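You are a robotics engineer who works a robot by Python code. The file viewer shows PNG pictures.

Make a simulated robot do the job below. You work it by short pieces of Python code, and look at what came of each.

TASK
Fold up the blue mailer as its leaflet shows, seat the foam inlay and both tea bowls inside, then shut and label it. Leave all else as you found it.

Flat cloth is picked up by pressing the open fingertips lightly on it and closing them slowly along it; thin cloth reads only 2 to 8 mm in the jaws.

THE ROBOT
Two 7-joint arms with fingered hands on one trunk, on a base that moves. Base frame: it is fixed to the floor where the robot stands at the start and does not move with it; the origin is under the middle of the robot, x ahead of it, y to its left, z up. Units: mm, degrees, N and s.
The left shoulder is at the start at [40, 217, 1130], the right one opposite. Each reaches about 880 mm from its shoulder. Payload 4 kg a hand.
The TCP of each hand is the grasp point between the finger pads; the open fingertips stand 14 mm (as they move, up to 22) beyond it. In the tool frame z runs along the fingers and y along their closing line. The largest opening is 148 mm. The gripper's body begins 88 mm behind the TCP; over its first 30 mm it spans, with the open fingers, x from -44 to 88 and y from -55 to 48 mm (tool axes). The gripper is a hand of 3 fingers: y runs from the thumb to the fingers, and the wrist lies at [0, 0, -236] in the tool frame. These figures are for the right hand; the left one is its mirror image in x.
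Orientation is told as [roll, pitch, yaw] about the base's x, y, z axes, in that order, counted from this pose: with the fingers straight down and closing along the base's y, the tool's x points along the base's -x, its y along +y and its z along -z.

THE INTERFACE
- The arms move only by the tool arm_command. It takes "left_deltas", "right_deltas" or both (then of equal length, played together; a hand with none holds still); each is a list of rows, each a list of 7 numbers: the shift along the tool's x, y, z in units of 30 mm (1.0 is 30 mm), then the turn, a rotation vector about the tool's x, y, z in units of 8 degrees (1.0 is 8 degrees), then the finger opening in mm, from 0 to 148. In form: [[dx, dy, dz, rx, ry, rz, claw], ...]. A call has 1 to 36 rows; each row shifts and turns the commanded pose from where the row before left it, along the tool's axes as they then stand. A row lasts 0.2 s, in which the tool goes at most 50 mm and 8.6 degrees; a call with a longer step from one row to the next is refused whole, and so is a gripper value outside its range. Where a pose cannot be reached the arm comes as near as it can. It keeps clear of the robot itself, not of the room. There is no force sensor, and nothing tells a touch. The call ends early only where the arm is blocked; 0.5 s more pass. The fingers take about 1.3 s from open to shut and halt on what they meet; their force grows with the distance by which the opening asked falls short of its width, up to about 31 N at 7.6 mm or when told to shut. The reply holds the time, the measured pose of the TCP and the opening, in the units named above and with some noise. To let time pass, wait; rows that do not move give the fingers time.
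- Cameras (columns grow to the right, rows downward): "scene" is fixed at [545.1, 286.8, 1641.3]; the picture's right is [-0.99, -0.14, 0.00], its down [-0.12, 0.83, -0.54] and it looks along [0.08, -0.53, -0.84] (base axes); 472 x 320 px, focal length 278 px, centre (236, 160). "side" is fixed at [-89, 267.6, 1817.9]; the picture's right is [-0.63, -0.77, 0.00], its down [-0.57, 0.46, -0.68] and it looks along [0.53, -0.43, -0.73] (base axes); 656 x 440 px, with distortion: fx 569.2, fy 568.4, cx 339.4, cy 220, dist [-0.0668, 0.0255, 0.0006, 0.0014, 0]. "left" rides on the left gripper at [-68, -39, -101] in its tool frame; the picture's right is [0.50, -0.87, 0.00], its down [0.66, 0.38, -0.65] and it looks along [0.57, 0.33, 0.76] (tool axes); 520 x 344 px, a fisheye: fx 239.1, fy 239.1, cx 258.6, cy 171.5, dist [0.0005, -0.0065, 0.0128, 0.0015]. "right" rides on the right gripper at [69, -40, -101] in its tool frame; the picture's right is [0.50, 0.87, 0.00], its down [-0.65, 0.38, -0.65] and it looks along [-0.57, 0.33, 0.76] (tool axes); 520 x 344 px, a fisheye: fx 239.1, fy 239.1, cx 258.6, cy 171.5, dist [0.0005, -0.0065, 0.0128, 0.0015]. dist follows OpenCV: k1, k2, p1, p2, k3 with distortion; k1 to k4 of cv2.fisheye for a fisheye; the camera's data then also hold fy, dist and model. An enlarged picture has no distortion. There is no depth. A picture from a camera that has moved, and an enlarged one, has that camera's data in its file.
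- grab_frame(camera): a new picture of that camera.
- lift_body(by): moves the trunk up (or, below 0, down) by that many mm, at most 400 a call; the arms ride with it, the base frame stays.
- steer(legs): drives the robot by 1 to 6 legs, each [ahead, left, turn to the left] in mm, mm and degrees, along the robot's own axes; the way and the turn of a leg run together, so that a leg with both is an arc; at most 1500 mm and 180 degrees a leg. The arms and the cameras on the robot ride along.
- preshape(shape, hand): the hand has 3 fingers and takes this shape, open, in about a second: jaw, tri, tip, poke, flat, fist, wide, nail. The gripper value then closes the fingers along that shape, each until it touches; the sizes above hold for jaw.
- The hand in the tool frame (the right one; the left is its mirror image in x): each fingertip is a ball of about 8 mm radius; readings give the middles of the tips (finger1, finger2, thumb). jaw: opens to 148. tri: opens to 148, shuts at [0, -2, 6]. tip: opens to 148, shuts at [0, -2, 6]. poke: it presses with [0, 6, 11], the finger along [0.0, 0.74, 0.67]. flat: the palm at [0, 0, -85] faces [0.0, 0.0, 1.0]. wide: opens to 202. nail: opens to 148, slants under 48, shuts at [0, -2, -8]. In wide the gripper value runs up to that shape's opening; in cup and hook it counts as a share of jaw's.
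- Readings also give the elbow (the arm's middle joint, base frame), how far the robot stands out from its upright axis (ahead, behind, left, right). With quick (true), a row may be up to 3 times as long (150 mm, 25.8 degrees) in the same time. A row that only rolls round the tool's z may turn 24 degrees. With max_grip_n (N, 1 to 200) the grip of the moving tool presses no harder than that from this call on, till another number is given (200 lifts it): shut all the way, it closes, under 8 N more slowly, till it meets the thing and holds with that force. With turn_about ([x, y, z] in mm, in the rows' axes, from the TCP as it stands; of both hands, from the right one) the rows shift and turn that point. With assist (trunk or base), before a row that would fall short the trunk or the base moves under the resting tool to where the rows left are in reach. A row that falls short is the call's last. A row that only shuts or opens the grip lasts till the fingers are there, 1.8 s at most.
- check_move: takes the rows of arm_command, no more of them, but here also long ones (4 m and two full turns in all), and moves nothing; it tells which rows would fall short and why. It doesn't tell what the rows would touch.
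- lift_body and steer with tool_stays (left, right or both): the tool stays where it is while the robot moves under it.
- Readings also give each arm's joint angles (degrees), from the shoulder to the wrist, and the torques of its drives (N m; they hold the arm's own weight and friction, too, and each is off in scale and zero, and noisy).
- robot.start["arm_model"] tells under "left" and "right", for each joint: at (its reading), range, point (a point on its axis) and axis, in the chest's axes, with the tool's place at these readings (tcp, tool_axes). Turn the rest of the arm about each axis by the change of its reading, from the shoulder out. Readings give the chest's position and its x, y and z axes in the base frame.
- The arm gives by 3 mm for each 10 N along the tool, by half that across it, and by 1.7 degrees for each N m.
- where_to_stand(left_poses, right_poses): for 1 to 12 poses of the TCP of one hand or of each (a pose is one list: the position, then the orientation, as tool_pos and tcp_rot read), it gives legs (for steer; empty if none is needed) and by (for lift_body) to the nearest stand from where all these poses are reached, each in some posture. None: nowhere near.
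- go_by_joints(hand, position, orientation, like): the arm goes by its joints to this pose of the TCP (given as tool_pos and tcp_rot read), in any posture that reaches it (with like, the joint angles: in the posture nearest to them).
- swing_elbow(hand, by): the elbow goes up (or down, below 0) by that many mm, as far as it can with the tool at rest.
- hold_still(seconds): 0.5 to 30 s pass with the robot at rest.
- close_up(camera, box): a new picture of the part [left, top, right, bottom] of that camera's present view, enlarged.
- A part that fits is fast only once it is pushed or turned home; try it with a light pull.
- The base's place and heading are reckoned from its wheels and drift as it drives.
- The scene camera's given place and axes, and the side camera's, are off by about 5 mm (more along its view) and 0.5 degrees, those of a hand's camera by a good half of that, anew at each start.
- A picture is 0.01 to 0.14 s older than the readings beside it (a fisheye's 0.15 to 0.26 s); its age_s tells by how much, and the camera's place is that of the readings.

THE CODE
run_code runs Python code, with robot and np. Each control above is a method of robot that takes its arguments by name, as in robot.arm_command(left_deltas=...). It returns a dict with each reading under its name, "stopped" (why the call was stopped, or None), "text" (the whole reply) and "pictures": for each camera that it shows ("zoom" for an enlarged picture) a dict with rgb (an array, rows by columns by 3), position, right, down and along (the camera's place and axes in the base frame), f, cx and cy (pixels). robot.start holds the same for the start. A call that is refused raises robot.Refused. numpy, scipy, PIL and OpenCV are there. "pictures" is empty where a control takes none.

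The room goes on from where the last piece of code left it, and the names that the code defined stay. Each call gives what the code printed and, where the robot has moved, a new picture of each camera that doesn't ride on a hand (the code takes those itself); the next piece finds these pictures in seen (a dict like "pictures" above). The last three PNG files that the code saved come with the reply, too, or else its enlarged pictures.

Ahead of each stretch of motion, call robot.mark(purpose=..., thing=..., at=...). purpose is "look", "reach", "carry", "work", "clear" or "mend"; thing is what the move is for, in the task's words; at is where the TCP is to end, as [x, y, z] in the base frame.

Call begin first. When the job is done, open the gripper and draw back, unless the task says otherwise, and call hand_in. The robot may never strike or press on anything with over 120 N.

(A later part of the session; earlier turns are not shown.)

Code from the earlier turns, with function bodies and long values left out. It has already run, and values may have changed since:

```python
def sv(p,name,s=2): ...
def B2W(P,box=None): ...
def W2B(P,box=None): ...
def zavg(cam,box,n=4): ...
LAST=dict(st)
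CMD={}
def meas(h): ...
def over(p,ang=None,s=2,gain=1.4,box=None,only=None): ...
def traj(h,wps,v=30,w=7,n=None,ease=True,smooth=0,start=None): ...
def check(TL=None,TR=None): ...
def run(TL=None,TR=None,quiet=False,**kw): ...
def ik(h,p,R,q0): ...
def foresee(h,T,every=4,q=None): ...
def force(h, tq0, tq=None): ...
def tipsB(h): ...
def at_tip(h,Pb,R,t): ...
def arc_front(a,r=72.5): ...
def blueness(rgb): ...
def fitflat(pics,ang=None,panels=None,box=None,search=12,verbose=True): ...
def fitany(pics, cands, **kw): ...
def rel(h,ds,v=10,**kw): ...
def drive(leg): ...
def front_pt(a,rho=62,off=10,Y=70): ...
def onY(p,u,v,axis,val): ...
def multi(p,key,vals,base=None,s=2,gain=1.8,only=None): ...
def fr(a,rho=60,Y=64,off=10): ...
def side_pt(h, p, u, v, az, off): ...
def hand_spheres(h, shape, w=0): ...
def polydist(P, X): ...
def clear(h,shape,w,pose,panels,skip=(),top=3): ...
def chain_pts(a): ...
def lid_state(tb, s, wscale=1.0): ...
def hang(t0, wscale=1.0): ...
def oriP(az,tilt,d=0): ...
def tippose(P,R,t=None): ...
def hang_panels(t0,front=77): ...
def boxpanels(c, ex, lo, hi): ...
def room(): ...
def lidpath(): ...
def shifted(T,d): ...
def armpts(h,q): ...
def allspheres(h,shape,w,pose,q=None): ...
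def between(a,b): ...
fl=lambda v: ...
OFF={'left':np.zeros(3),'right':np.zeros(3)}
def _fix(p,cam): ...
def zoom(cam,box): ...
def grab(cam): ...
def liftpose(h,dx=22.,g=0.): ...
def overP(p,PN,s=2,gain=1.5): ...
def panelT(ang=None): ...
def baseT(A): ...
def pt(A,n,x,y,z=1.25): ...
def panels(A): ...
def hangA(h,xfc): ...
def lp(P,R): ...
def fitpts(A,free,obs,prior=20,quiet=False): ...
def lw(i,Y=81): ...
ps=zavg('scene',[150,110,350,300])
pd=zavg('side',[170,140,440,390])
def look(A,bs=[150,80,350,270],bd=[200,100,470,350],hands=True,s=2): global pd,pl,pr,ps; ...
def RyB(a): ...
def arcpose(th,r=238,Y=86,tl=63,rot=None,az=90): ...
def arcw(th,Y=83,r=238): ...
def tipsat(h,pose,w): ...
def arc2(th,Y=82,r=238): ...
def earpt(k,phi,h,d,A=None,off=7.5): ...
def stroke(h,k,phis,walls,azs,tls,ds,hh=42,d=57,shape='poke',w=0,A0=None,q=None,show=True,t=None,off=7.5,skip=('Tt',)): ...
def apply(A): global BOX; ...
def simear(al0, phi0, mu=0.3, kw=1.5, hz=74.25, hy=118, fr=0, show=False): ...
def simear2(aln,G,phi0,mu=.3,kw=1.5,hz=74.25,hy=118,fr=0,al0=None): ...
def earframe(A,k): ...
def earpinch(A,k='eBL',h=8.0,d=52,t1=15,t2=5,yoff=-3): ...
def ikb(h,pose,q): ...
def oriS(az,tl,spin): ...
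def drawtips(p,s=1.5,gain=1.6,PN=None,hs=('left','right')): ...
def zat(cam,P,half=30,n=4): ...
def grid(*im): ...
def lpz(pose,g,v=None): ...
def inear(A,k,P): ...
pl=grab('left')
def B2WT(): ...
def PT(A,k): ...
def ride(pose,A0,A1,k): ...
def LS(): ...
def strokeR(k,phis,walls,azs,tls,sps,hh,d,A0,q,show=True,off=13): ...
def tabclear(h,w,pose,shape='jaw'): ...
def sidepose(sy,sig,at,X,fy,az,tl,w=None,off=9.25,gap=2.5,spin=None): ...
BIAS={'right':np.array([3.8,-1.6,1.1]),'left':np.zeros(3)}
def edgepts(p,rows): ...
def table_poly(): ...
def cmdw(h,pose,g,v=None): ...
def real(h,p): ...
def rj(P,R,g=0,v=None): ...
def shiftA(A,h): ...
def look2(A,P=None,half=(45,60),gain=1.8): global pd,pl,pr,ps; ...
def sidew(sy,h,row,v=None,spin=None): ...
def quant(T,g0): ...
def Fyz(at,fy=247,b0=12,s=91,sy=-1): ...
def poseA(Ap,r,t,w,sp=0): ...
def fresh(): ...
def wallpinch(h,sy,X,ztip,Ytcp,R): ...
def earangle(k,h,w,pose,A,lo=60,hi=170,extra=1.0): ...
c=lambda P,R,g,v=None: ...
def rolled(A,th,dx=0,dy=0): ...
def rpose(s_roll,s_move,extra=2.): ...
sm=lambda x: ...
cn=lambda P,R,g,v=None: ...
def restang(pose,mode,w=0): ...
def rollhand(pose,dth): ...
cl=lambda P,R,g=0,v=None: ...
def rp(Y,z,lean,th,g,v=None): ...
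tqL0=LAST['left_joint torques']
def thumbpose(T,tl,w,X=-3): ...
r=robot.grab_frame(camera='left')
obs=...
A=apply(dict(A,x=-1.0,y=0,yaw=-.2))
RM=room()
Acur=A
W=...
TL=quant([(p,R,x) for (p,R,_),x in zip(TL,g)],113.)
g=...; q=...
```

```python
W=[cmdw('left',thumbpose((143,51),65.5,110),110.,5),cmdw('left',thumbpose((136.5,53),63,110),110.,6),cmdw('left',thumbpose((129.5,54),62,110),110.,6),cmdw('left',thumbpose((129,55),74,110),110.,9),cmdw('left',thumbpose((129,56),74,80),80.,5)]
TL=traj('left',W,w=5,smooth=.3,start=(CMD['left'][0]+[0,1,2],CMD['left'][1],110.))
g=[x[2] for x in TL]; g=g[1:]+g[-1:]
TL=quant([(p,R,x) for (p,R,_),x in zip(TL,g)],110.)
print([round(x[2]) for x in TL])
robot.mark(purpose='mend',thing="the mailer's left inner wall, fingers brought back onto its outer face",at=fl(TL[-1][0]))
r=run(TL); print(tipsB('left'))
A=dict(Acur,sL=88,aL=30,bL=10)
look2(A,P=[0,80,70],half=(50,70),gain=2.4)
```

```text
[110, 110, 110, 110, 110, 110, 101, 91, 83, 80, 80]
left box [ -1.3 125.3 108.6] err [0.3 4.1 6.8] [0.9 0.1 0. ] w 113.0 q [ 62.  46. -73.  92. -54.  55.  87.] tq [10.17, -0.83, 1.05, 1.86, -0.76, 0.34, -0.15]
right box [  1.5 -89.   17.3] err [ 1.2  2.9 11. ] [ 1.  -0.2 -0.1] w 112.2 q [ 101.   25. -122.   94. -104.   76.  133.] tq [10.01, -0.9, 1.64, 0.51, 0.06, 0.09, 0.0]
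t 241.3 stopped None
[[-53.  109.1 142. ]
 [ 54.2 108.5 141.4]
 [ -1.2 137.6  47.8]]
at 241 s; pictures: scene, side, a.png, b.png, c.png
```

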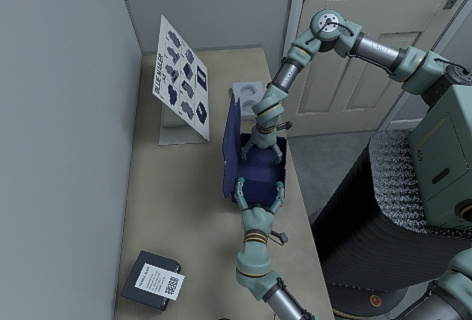

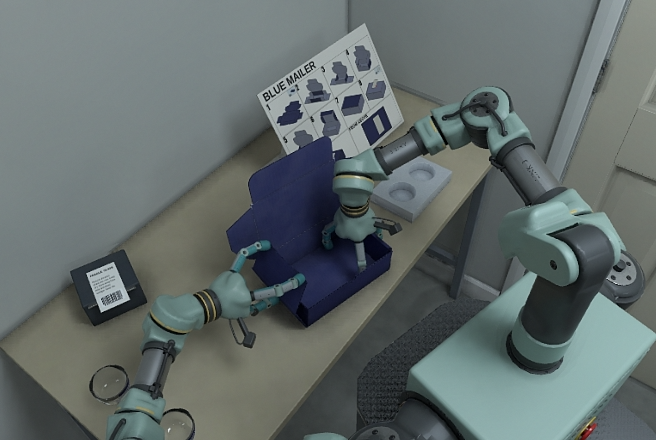

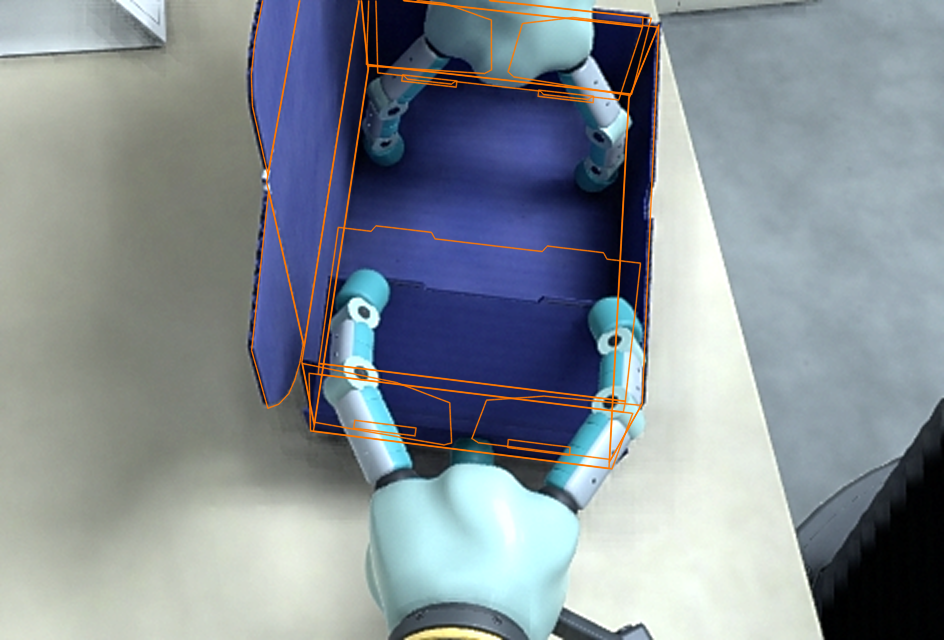

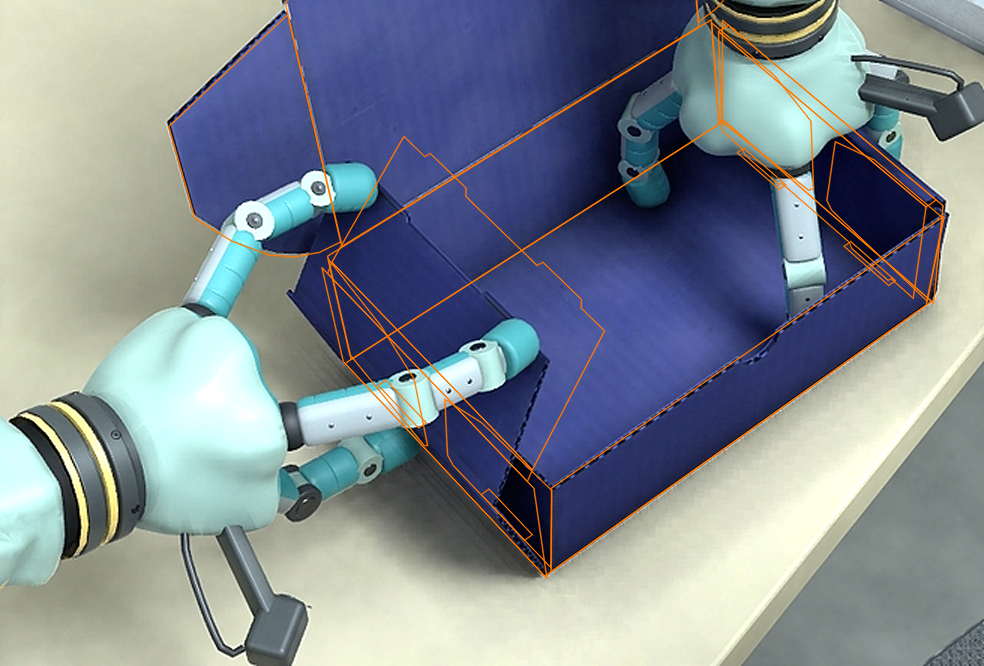

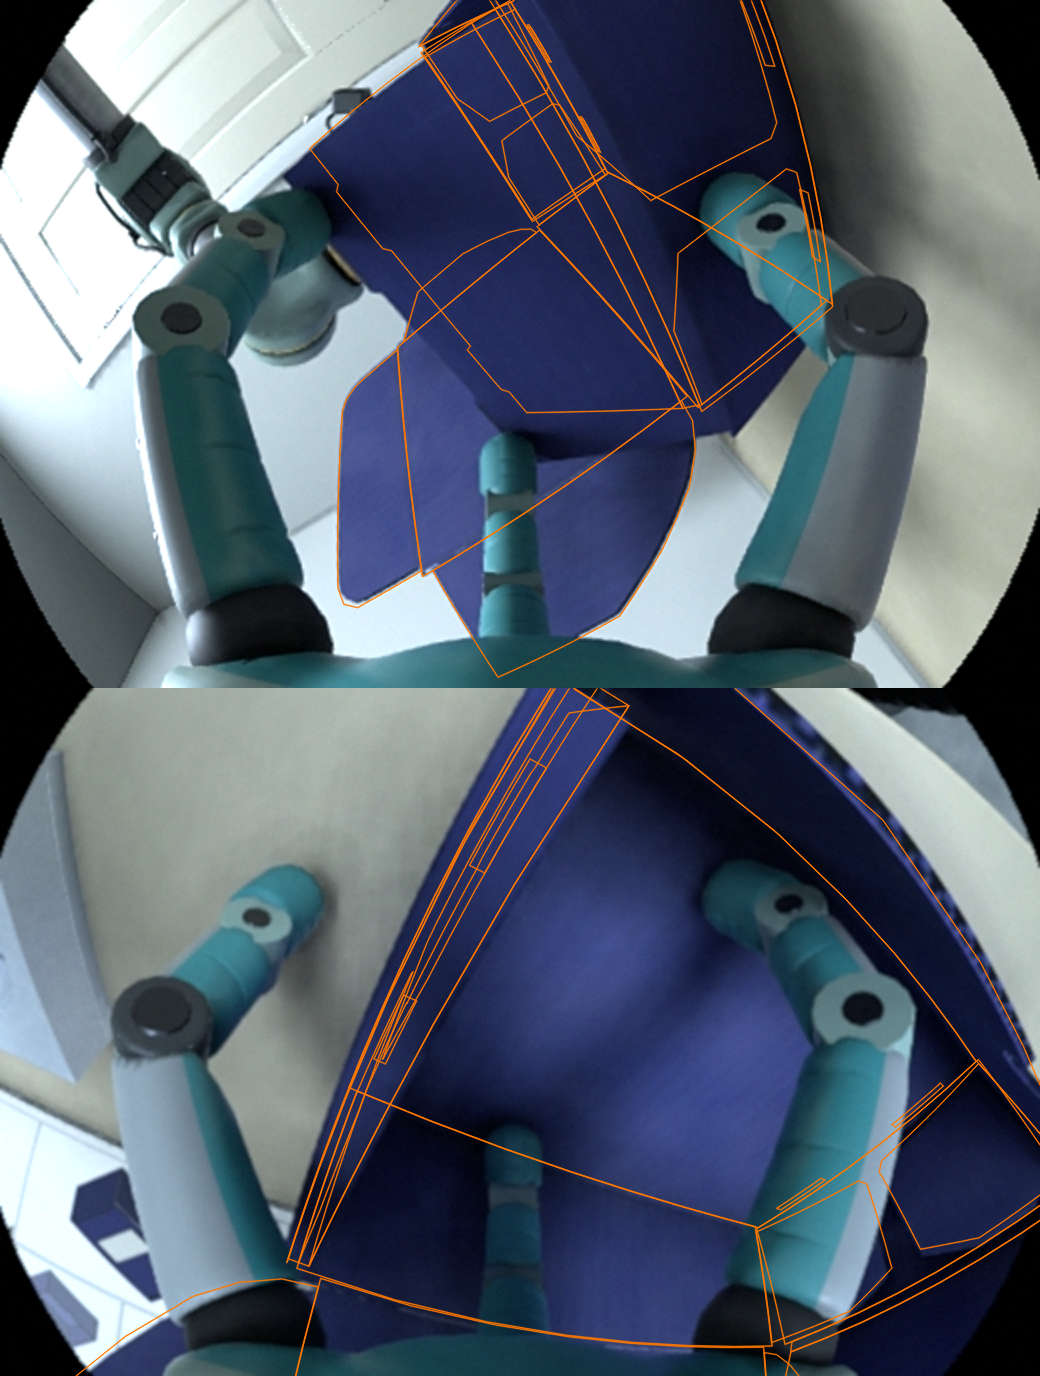

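```python
W=[cmdw('left',thumbpose((133,50),74,144),144.,8),cmdw('left',thumbpose((128.5,54),74,144),144.,4)]
TL=traj('left',W,w=5,smooth=0,n=5); TL=[(p,R,[128.,144.,144.,144.,144.][i]) for i,(p,R,g) in enumerate(TL)]
for p,R,g in TL: print(tipsat('left',(real('left',p),R),g),clear('left','jaw',g,(real('left',p),R),{k:v for k,v in panels(dict(Acur,sL=80,aL=30,bL=10)).items()},skip=[('T',None)]))
robot.mark(purpose='mend',thing="the mailer's left inner wall, edge let go and outer wall pushed upright",at=fl(TL[-1][0]))
r=run(TL); print(tipsB('left'))
A=dict(Acur,sL=88,aL=30,bL=10)
look2(A,P=[0,80,70],half=(50,70),gain=2.4)
```

```text
{'Tt': array([ -3., 135.,  37.]), 'At': array([ 59., 105., 141.]), 'Bt': array([-65., 105., 141.]), 'cam': array([-55., 244., 112.])} [(1.2, 'At', 'bL'), (19.7, 'Ad', 'dL'), (20.2, 'Ad', 'lid')]
{'Tt': array([ -3., 135.,  38.]), 'At': array([ 66., 102., 153.]), 'Bt': array([-72., 102., 153.]), 'cam': array([-55., 243., 121.])} [(6.3, 'At', 'bL'), (14.5, 'Ad', 'dL'), (14.7, 'At', 'lid')]
{'Tt': array([ -3., 133.,  49.]), 'At': array([ 66., 100., 165.]), 'Bt': array([-72., 100., 165.]), 'cam': array([-55., 240., 132.])} [(15.6, 'At', 'bL'), (15.7, 'Ad', 'dL'), (15.7, 'Ad', 'lid')]
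{'Tt': array([ -3., 130.,  53.]), 'At': array([ 66.,  97., 168.]), 'Bt': array([-72.,  97., 168.]), 'cam': array([-55., 237., 135.])} [(16.0, 'Ad', 'lid'), (16.1, 'Ad', 'dL'), (18.3, 'At', 'bL')]
{'Tt': array([ -3., 128.,  54.]), 'At': array([ 66.,  95., 169.]), 'Bt': array([-72.,  95., 169.]), 'cam': array([-55., 236., 137.])} [(16.1, 'Ad', 'lid'), (16.4, 'Ad', 'dL'), (19.5, 'At', 'bL')]
left box [ -4.5 113.3 130.7] err [-2.9  1.3  0.1] [ 0.2  0.  -0.2] w 143.7 q [ 64.  46. -73.  94. -54.  53.  91.] tq [16.42, 1.59, 7.75, 2.01, 0.92, 0.18, -0.05]
right box [  4.  -89.7  17.7] err [ 3.7  2.3 11.4] [ 1.1 -0.   0.1] w 112.6 q [ 101.   25. -122.   94. -104.   76.  133.] tq [10.42, -0.06, 1.27, 0.89, -0.05, 0.14, 0.04]
t 242.9 stopped None
[[-73.7  96.4 167.8]
 [ 64.6  96.5 167.2]
 [ -5.  133.   50.6]]
at 243 s; pictures: scene, side, a.png, b.png, c.png
```

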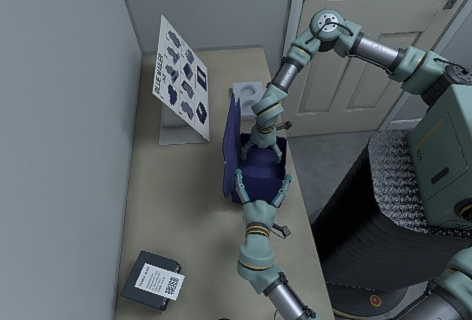

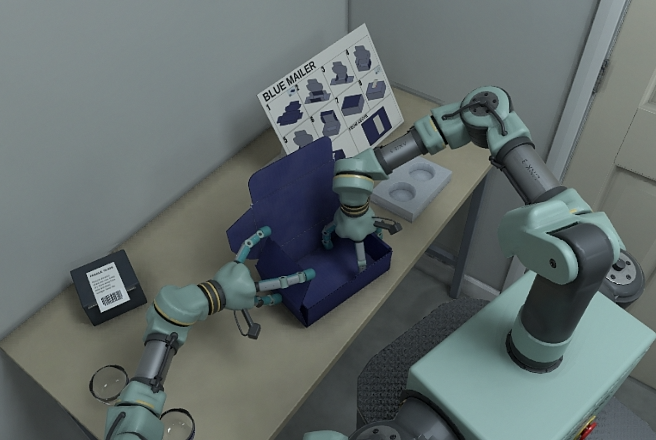

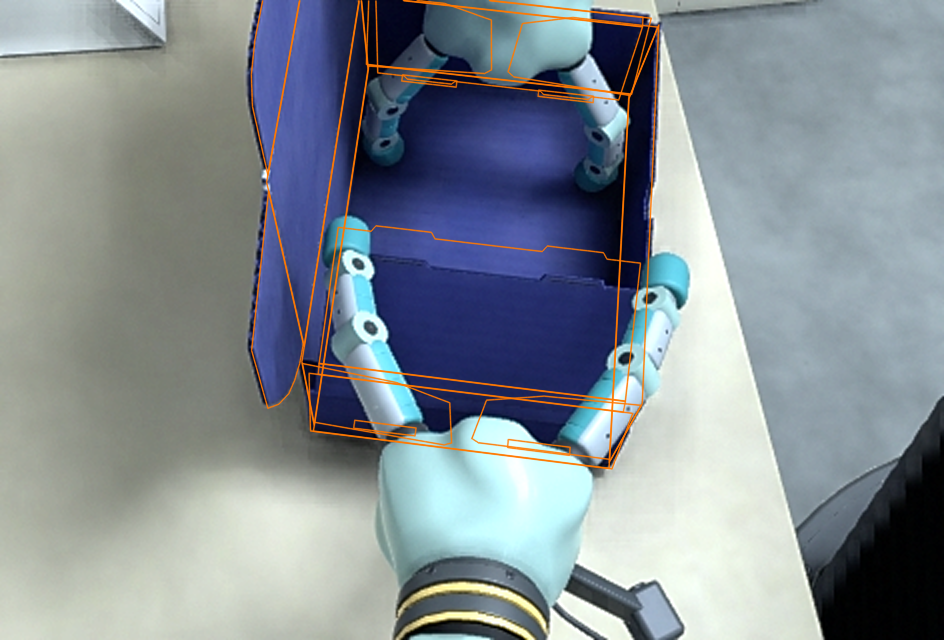

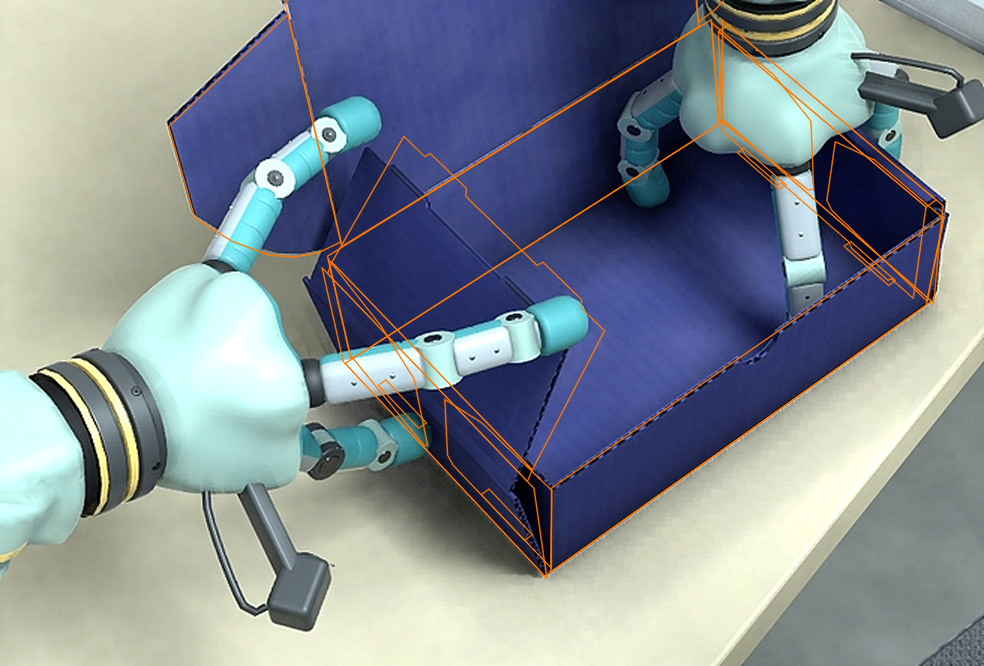

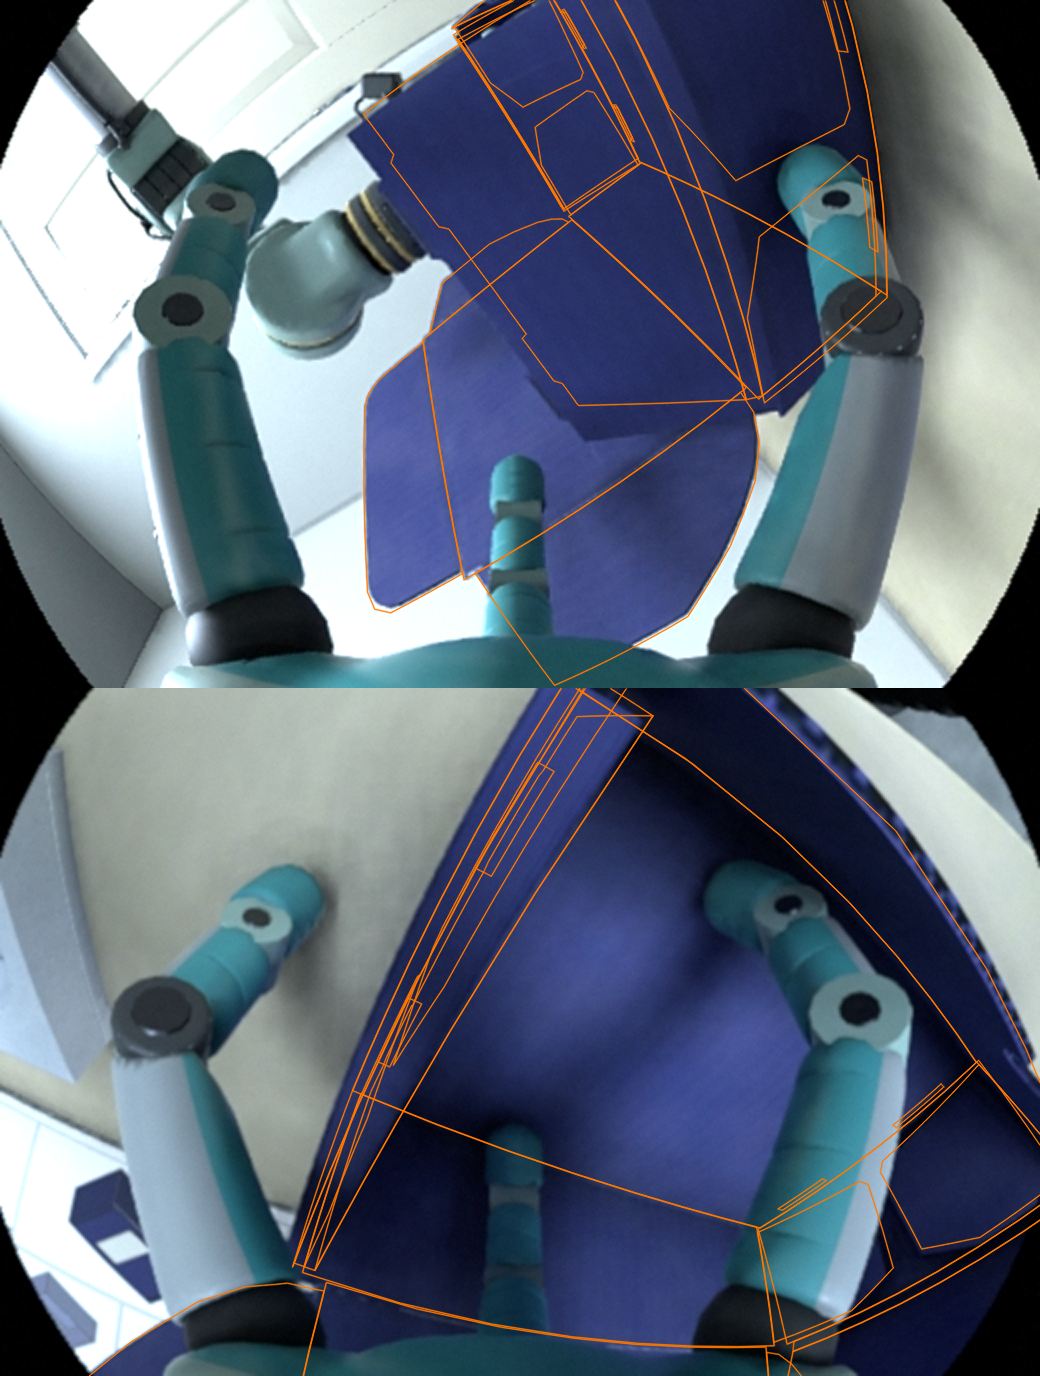

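```python
OFF['left']=np.array([-2.2,1.,1.5])
W=[cmdw('left',thumbpose((124,55),78,144),144.,4),cmdw('left',thumbpose((124.5,56),78,110),110.,6),cmdw('left',thumbpose((126,57),77,80),80.,6)]
TL=traj('left',W,w=3,smooth=.3)
g=[x[2] for x in TL]; g=[0.5*(a+b) for a,b in zip(g,g[1:]+g[-1:])]
TL=quant([(p,R,x) for (p,R,_),x in zip(TL,g)],144.)
for p,R,g in TL: print(round(g),tipsat('left',(real('left',p),R),g)['Tt'],tipsat('left',(real('left',p),R),g)['At'],clear('left','jaw',g,(real('left',p),R),{k:v for k,v in panels(dict(Acur,sL=85,aL=28,bL=10)).items()},skip=[('T',None)]))
print(check(TL))
robot.mark(purpose='mend',thing="the mailer's left inner wall, fingers brought back onto its outer face",at=fl(TL[-1][0]))
r=run(TL); print(tipsB('left'))
A=dict(Acur,sL=88,aL=30,bL=10)
look2(A,P=[0,80,70],half=(50,70),gain=2.4)
```

```text
144 [ -4. 128.  54.] [ 66.  97. 170.] [(16.8, 'Ad', 'lid'), (16.9, 'Ad', 'dL'), (23.9, 'At', 'bL')]
141 [ -3. 125.  56.] [ 65.  98. 171.] [(17.8, 'Ad', 'dL'), (17.8, 'Ad', 'lid'), (25.4, 'At', 'bL')]
132 [ -3. 124.  58.] [ 61. 100. 166.] [(20.7, 'Ad', 'dL'), (20.7, 'Ad', 'lid'), (22.5, 'At', 'bL')]
120 [ -3. 124.  58.] [ 56. 102. 158.] [(17.4, 'At', 'bL'), (24.2, 'Am', 'dL'), (24.5, 'Ad', 'lid')]
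109 [ -3. 124.  59.] [ 51. 104. 150.] [(14.5, 'At', 'bL'), (26.0, 'Am', 'dL'), (28.4, 'Ad', 'lid')]
98 [ -3. 124.  59.] [ 46. 106. 142.] [(11.7, 'At', 'bL'), (25.9, 'Am', 'dL'), (32.3, 'Ad', 'lid')]
88 [ -3. 125.  59.] [ 42. 108. 135.] [(9.0, 'At', 'bL'), (26.0, 'Am', 'dL'), (35.7, 'Ad', 'lid')]
80 [ -3. 125.  59.] [ 39. 109. 129.] [(7.0, 'At', 'bL'), (27.2, 'Am', 'dL'), (38.6, 'Ad', 'lid')]
80 [ -3. 126.  57.] [ 39. 110. 127.] [(6.4, 'At', 'bL'), (27.0, 'Am', 'dL'), (38.6, 'Ad', 'lid')]
every row is in reach
left fingertips at the last pose, as now bent (base frame): [[452.0, -90.0, 944.0], [590.0, -88.0, 945.0], [521.0, -59.0, 825.0]]
left box [ -2.8 121.2 105.4] err [-2.   1.2  1.8] [ 0.  -0.1 -0.1] w 82.7 q [ 58.  45. -70.  90. -51.  55.  82.] tq [15.62, 3.02, 6.8, 1.87, 0.7, 0.39, -0.06]
right box [  3.2 -89.3  15.4] err [2.9 2.7 9.1] [ 1.2 -0.   0.2] w 111.8 q [ 101.   25. -122.   94. -104.   76.  133.] tq [10.16, -0.7, 1.18, 0.65, -0.34, -0.01, 0.09]
t 245.3 stopped None
[[-43.8 110.4 126.1]
 [ 38.2 110.2 126.7]
 [ -2.6 126.   54. ]]
at 245 s; pictures: scene, side, a.png, b.png, c.png
```

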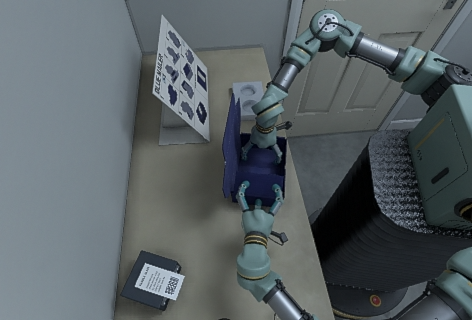

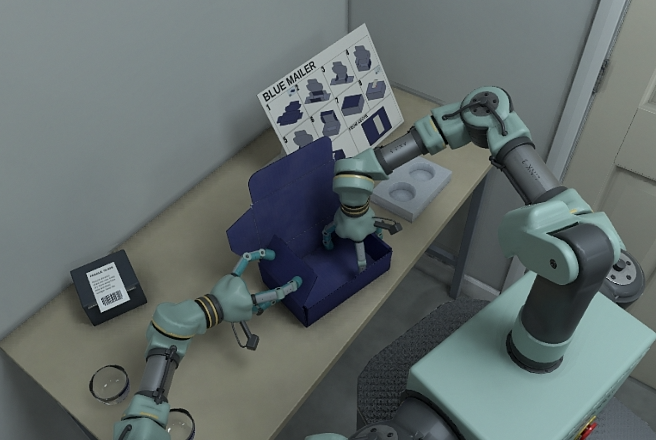

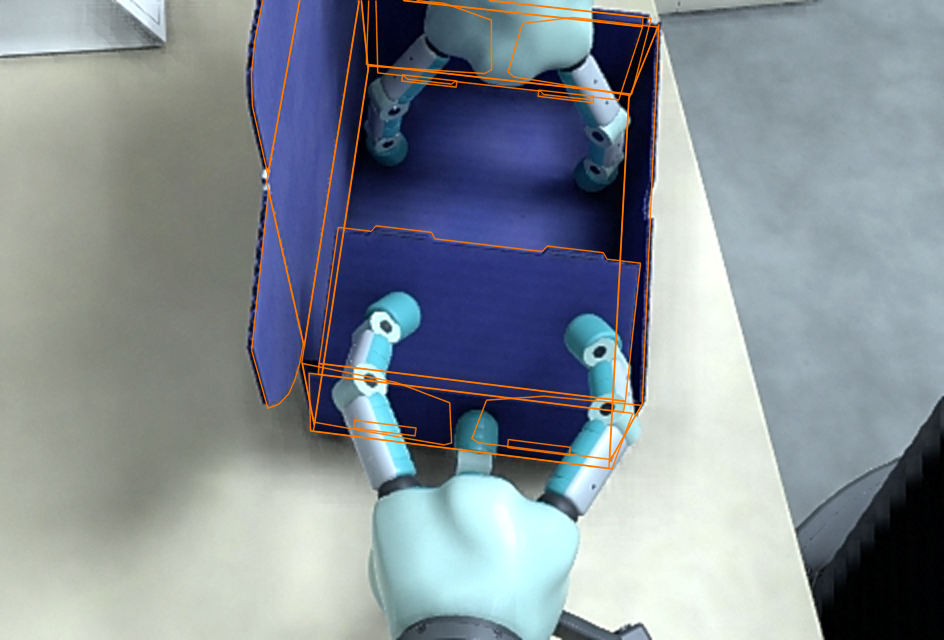

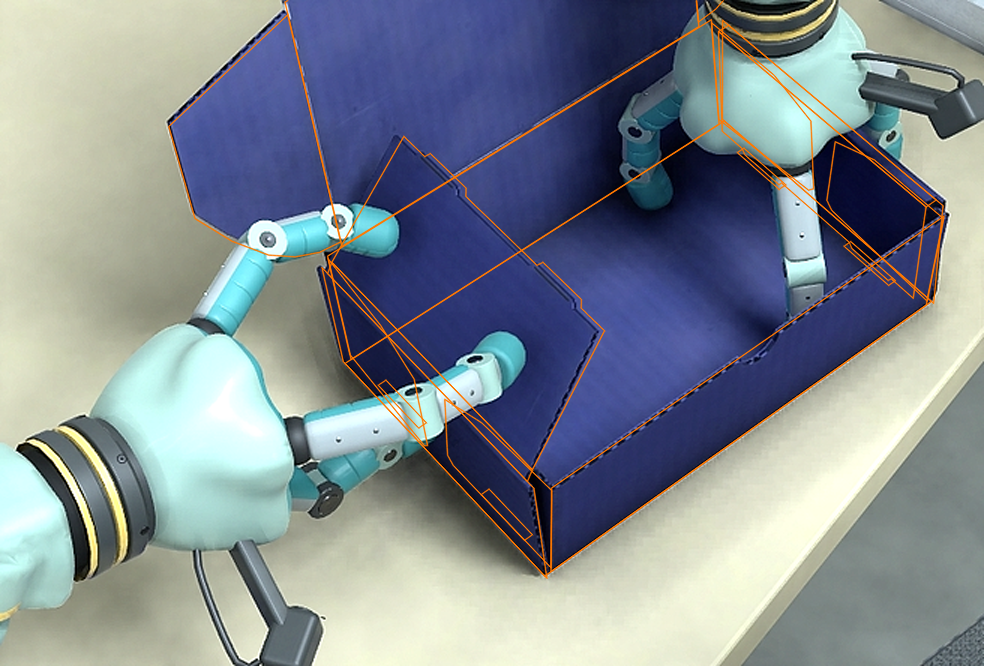

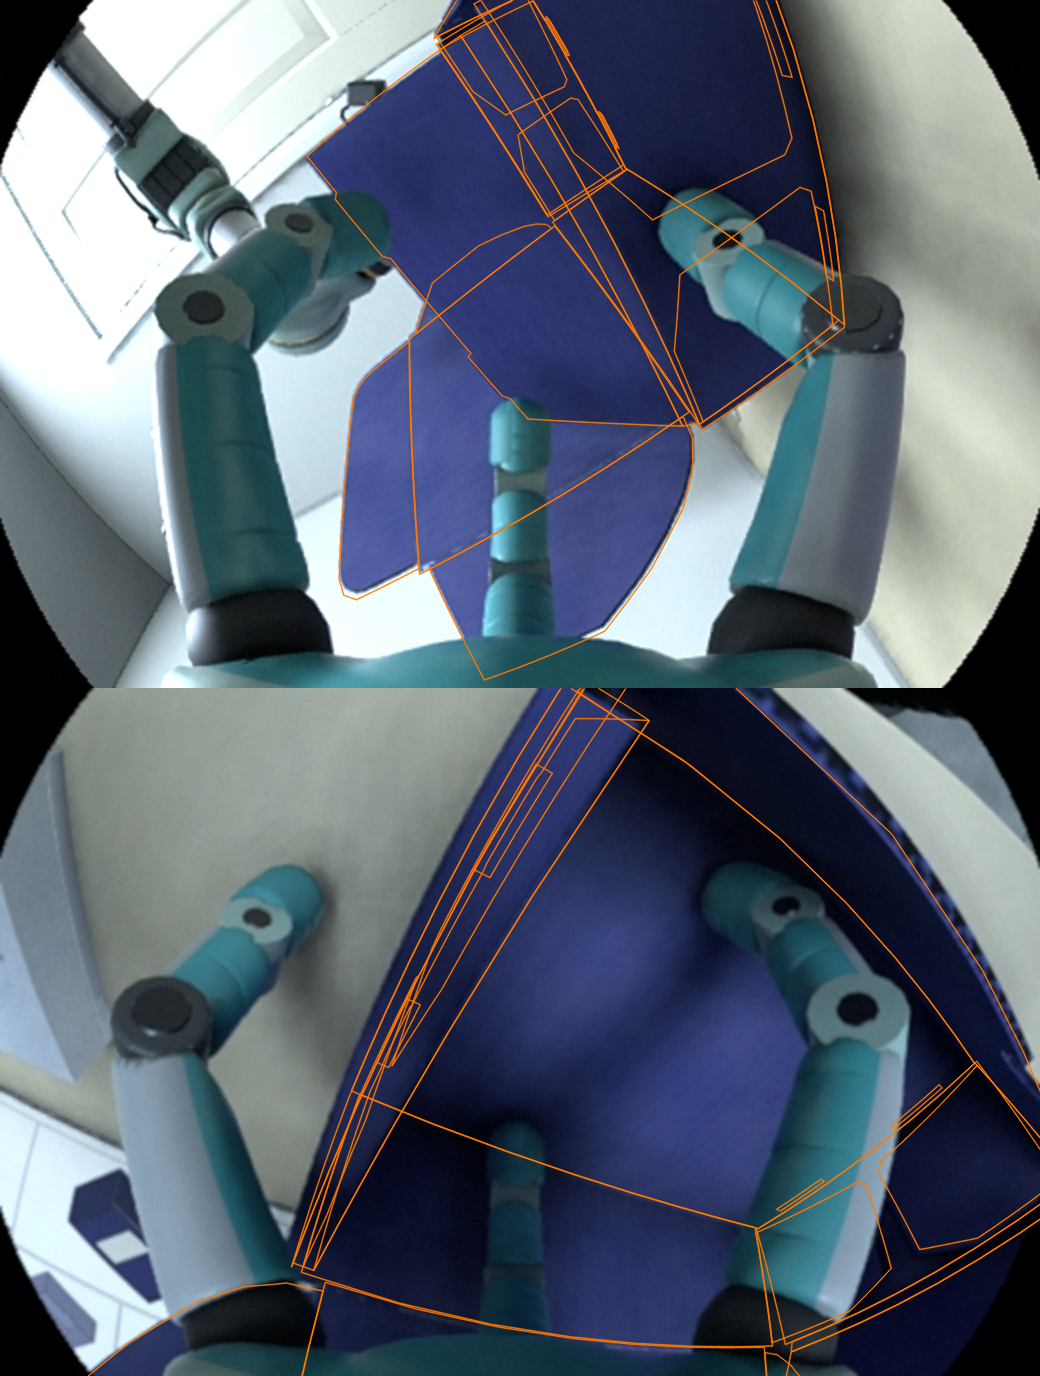

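```python
OFF['left']=np.array([-2.,0.6,2.])
def ftpose(F,T,X=-3):
    F=np.array(F,float);T=np.array(T,float); D=np.linalg.norm(F-T); w=2*(D/1.5-8); tl=np.degrees(np.arctan2(F[1]-T[1],T[0]-F[0])); return thumbpose(T,tl,w,X),w,tl
def Fp(at,fy,s=88.,fa=.68):
    a=min(at*fa,90); A_=dict(sL=s,aL=a,bL=at-a); return pt(A_,'bL',0,fy,1.25-9)[1:],A_
W=[cmdw('left',thumbpose((127,56),62,80),80.,14)]
for at,fy,T in[(55,243,(128,56)),(70,242,(129,55)),(85,240,(129.5,54)),(100,238,(129.5,51))]:
    F,A_=Fp(at,fy); pose,w,tl=ftpose(F,T); print(at,F,round(w),round(tl)); W.append(cmdw('left',pose,w,9))
TL=quant(traj('left',W,w=6,smooth=.4),80.)
for p,R,g in TL: print(round(g),tipsat('left',(real('left',p),R),g)['Tt'],tipsat('left',(real('left',p),R),g)['At'])
print(check(TL))
```

```text
55 [ 85.9 114.1] 80 54
70 [ 78.  103.8] 78 44
85 [74.1 92. ] 74 34
100 [73.3 80.1] 68 27
80 [ -3. 126.  57.] [ 39. 107. 127.]
80 [ -3. 126.  57.] [ 39. 103. 125.]
80 [ -3. 127.  56.] [ 39.  97. 122.]
80 [ -3. 127.  56.] [ 39.  92. 118.]
80 [ -3. 128.  56.] [ 39.  87. 115.]
80 [ -3. 129.  55.] [ 39.  82. 110.]
80 [ -3. 130.  54.] [ 39.  78. 104.]
76 [ -3. 129.  54.] [37. 76. 97.]
76 [ -3. 131.  53.] [37. 73. 90.]
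68 [ -3. 129.  52.] [34. 74. 83.]
68 [ -3. 130.  51.] [34. 73. 80.]
every row is in reach
left fingertips at the last pose, as now bent (base frame): [[480.0, -124.0, 883.0], [562.0, -122.0, 883.0], [520.0, -56.0, 848.0]]
at 245 s; pictures: scene, side
```

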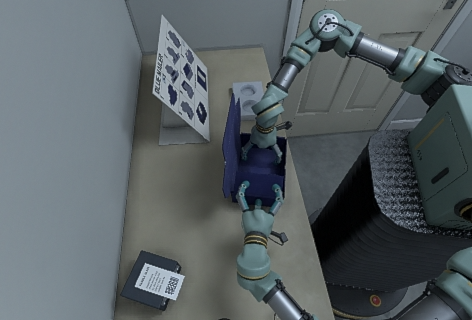

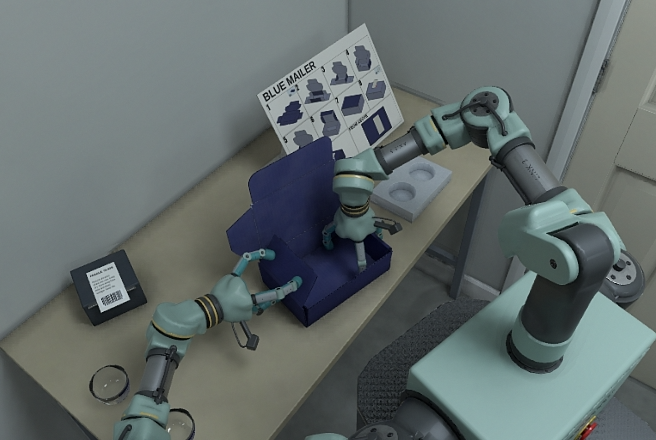

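```python
W=[cmdw('left',thumbpose((127,56),62,80),80.,14),cmdw('left',thumbpose((128,56),54,80),80.,9),cmdw('left',thumbpose((129,55),44,76),76.,9),cmdw('left',thumbpose((130,54),33.5,76),76.,9),cmdw('left',thumbpose((131.5,49),26.5,76),76.,9)]
TL=quant(traj('left',W,w=6,smooth=.4),80.)
print([(round(g),tipsat('left',(real('left',p),R),g)['Tt'][1:].tolist(),tipsat('left',(real('left',p),R),g)['At'][1:].tolist()) for p,R,g in TL])
robot.mark(purpose='work',thing="the mailer's left inner wall, rolled over the ears",at=fl(TL[-1][0]))
r=run(TL); print(tipsB('left'))
A=dict(Acur,sL=87,aL=68,bL=33,eFL=88,eBL=88)
look2(A,P=[0,80,60],half=(45,60),gain=2.4)
```

```text
[(80, [126.0, 57.0], [107.0, 127.0]), (80, [126.0, 57.0], [103.0, 125.0]), (80, [127.0, 56.0], [97.0, 122.0]), (80, [127.0, 56.0], [91.0, 118.0]), (80, [128.0, 56.0], [86.0, 114.0]), (80, [129.0, 55.0], [82.0, 109.0]), (76, [129.0, 55.0], [79.0, 102.0]), (76, [130.0, 54.0], [75.0, 97.0]), (76, [130.0, 53.0], [72.0, 90.0]), (76, [131.0, 50.0], [70.0, 83.0]), (76, [132.0, 49.0], [70.0, 80.0])]
left box [-2.3 92.4 76.9] err [-1.3  0.   4. ] [-0.1 -0.1 -0.1] w 57.1 q [  95.   30. -105.   97.  -92.   62.  135.] tq [17.39, -2.0, 5.98, -0.03, 0.16, 0.06, 0.01]
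right box [  2.8 -89.4  15.6] err [2.5 2.6 9.3] [ 1.5 -0.   0.1] w 112.7 q [ 101.   25. -122.   94. -104.   76.  133.] tq [10.32, 0.07, 1.16, 0.31, -0.51, -0.13, 0.16]
t 248.2 stopped None
[[-34.1  73.9  79.5]
 [ 28.1  72.4  80. ]
 [ -2.4 121.8  55.1]]
at 248 s; pictures: scene, side, a.png, b.png, c.png
```

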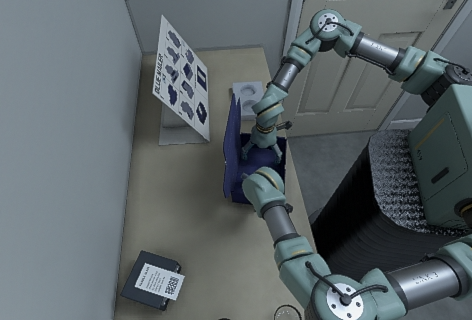

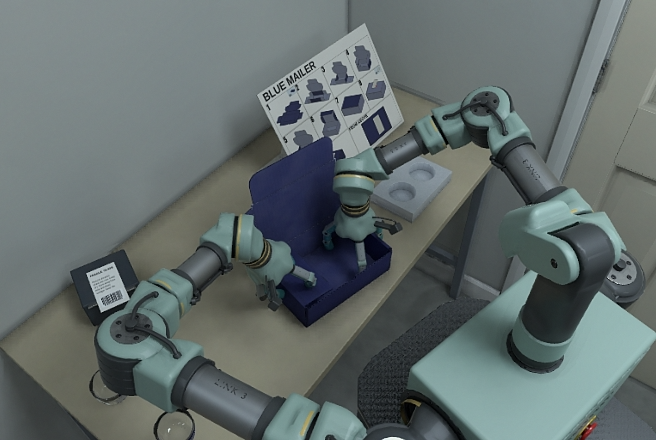

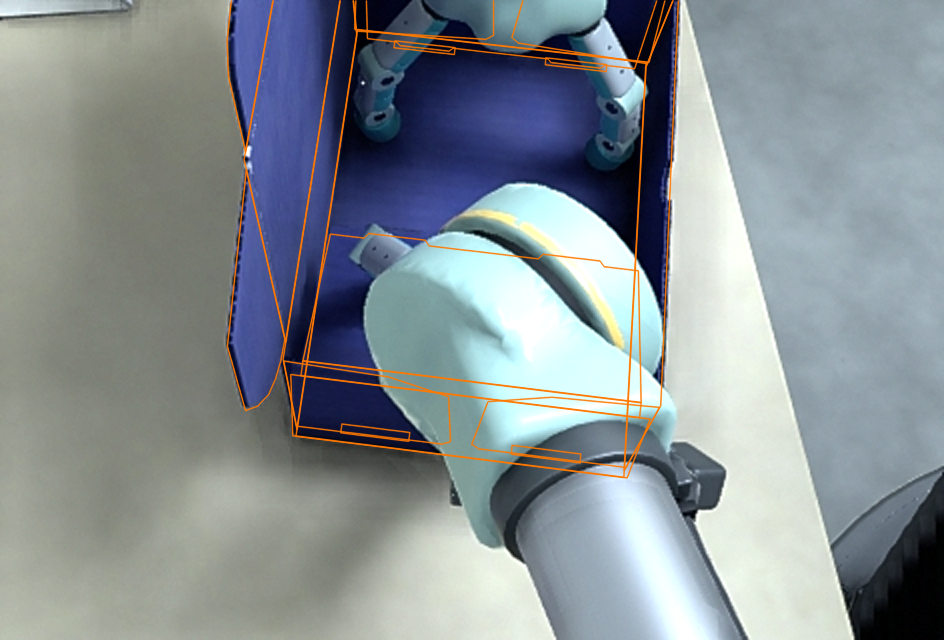

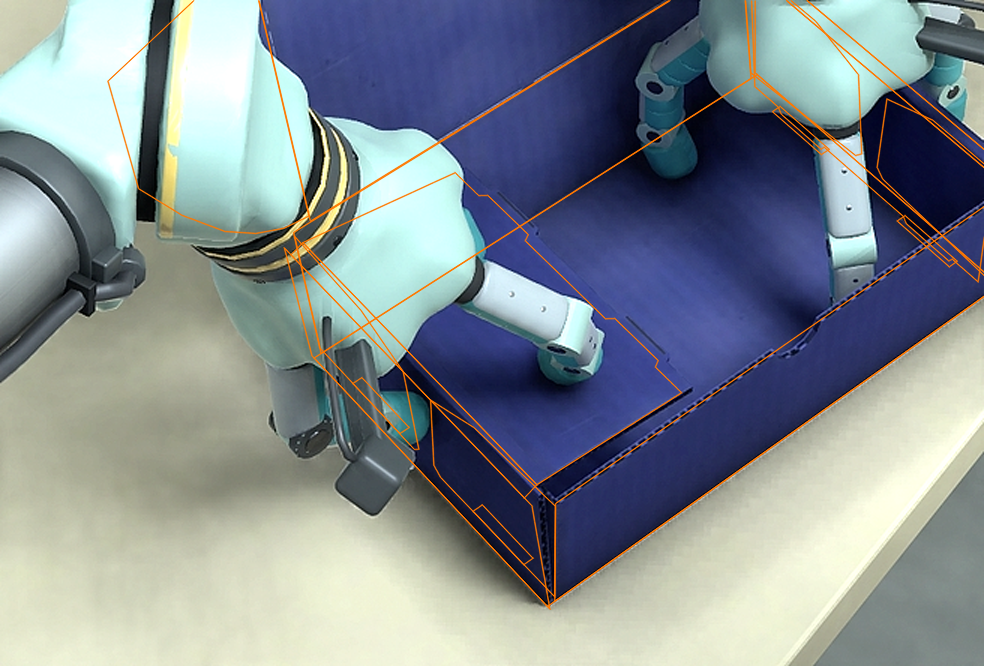

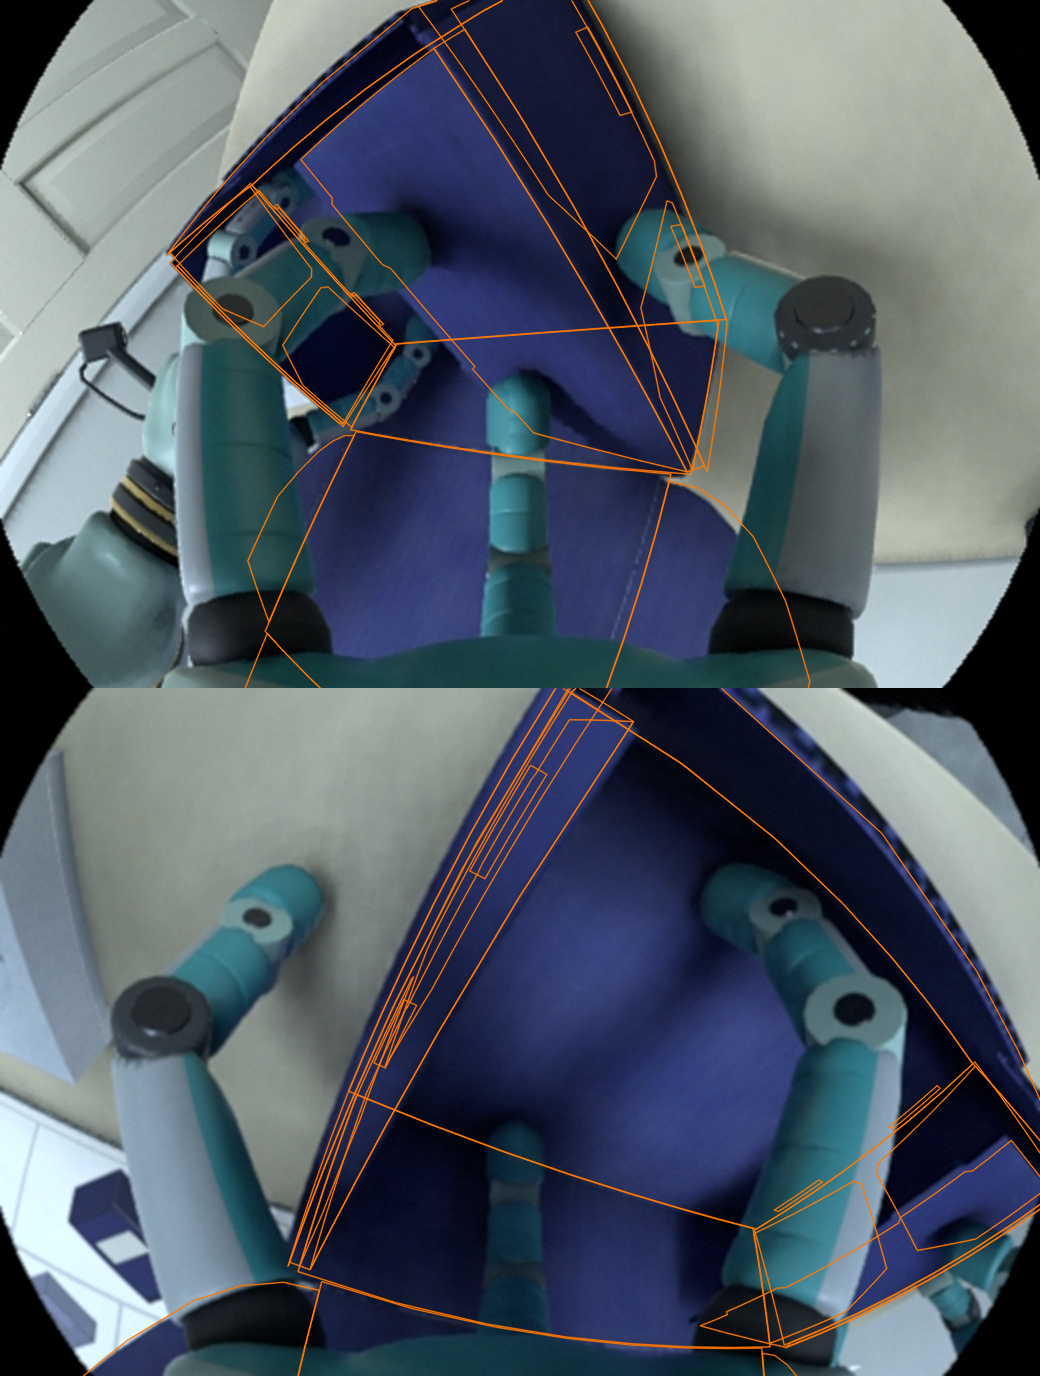

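```python
print(force('left',tqL0))
z1=zat('side',B2W([-65,100,65]),20,6); z4=zat('scene',B2W([60,100,65]),16,6); zr=zavg('right',[380,190,520,290],4); z2=zavg('left',[160,0,280,80],4)
sv(over(z1,False,1.5,3.2),'a.png',1); sv(over(z4,False,2,3.2),'b.png',1); sv(np.vstack([over(zr,False,2,4)[:, :900],over(z2,False,2,3.5)[:, :900]]),'c.png',1)
```

```text
[-4.1  2.8  4.8]
at 248 s; pictures: a.png, b.png
```

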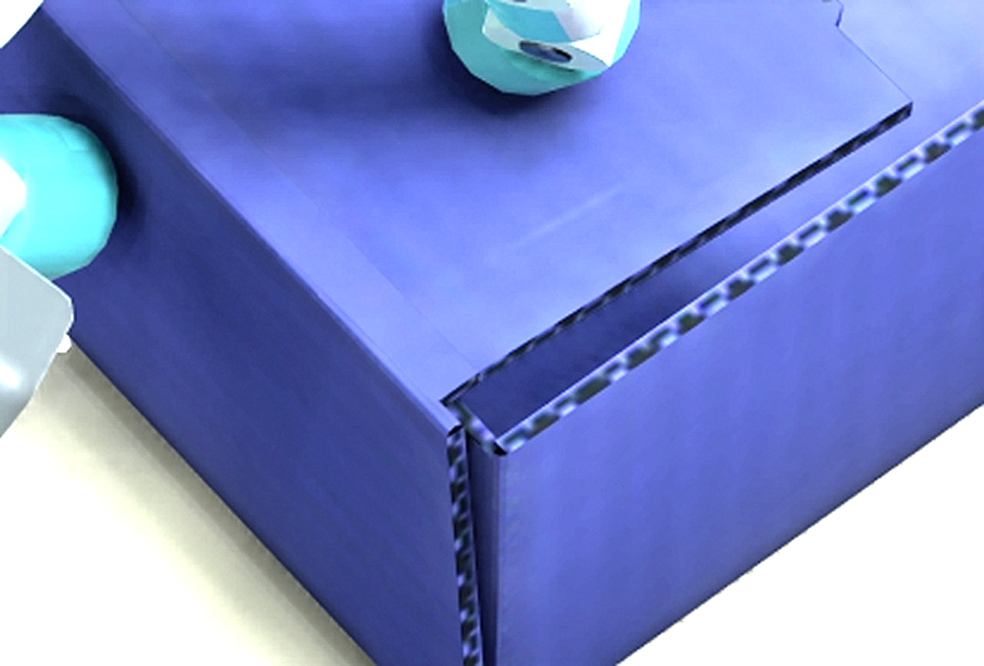

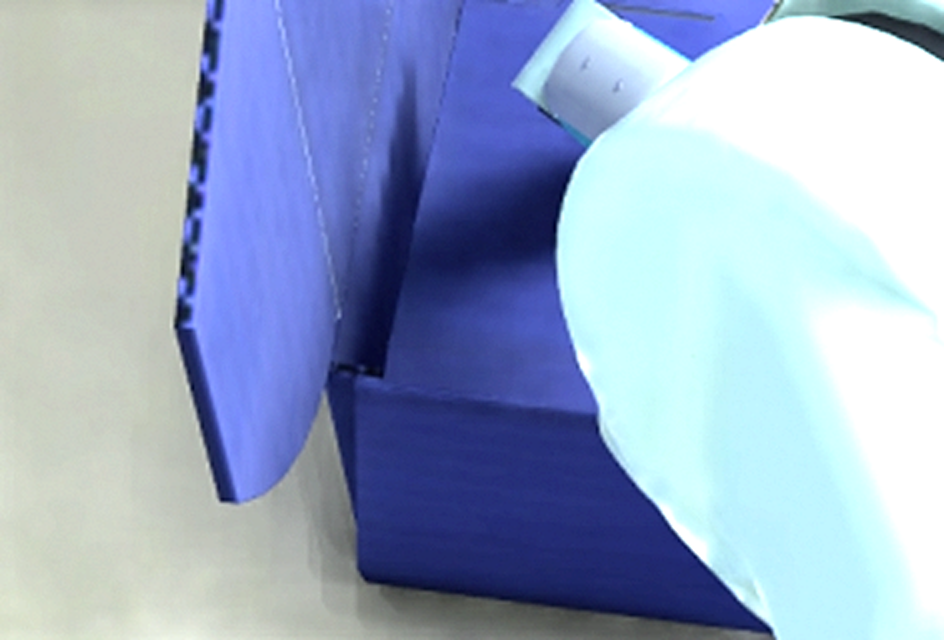

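```python
BIAS['left']=np.array([0,-2.,0]); OFF['left']=np.array([-1.5,0.,2.5])
W=[]
for at,fy,T in[(115,238,(129,47)),(128,238,(129,42)),(142,238,(129,39)),(156,239,(129,36))]:
    F,A_=Fp(at,fy,89); pose,w,tl=ftpose(F,T,X=-1); print(at,F,round(w),round(tl),W2B(pose[0])); W.append(cmdw('left',pose,w,7))
TL=quant(traj('left',W,w=4,smooth=.4),76.)
print([(round(g),W2B(p).round(0).tolist()) for p,R,g in TL]); print(check(TL))
q=foresee('left',TL,every=0); print(between(allspheres('left','jaw',40,TL[-1][:2],q),allspheres('right','jaw',112,meas('right'),np.array(LAST['right_joint angles']))))
robot.mark(purpose='work',thing="the mailer's left inner wall, brought down",at=fl(TL[-1][0]))
r=run(TL); print(tipsB('left'),force('left',tqL0))
A=dict(Acur,sL=89,aL=85,bL=75,eFL=89,eBL=89)
look2(A,P=[0,80,50],half=(45,60),gain=2.6)
```

```text
115 [72.3 67.4] 64 20 [-1.  93.2 66.3]
128 [75.  57.5] 59 16 [-1.  94.7 58.1]
142 [80.3 48.5] 50 11 [-1.  97.7 51.2]
156 [87.1 40.5] 40 6 [ -1.  101.7  45. ]
[(76, [-1.0, 92.0, 71.0]), (69, [-0.0, 92.0, 68.0]), (64, [0.0, 91.0, 63.0]), (60, [0.0, 92.0, 57.0]), (54, [0.0, 94.0, 52.0]), (48, [0.0, 97.0, 47.0]), (40, [0.0, 99.0, 44.0]), (40, [0.0, 100.0, 42.0])]
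every row is in reach
left fingertips at the last pose, as now bent (base frame): [[492.0, -113.0, 842.0], [554.0, -113.0, 842.0], [522.0, -59.0, 836.0]]
(85.7, 'wrist', 'fore')
left box [  1.4 100.6  47.7] err [0.9 0.9 5.2] [ 0.4 -0.5  0.4] w 32.7 q [ 101.   18. -115.   92.  -99.   74.  140.] tq [15.03, -2.09, 5.03, -1.23, 0.04, -0.55, 0.01]
right box [  2.1 -89.9  16.6] err [ 1.8  2.  10.3] [1.4 0.2 0.1] w 112.0 q [ 101.   25. -122.   94. -103.   76.  133.] tq [10.59, 0.2, 0.97, 0.41, -0.5, 0.06, 0.11]
t 250.4 stopped None
[[ -5.3  92.1  49.6]
 [  7.1  92.5  49.5]
 [  0.6 121.7  42.3]] [-5.7  3.9  9.1]
at 250 s; pictures: scene, side, a.png, b.png, c.png
```

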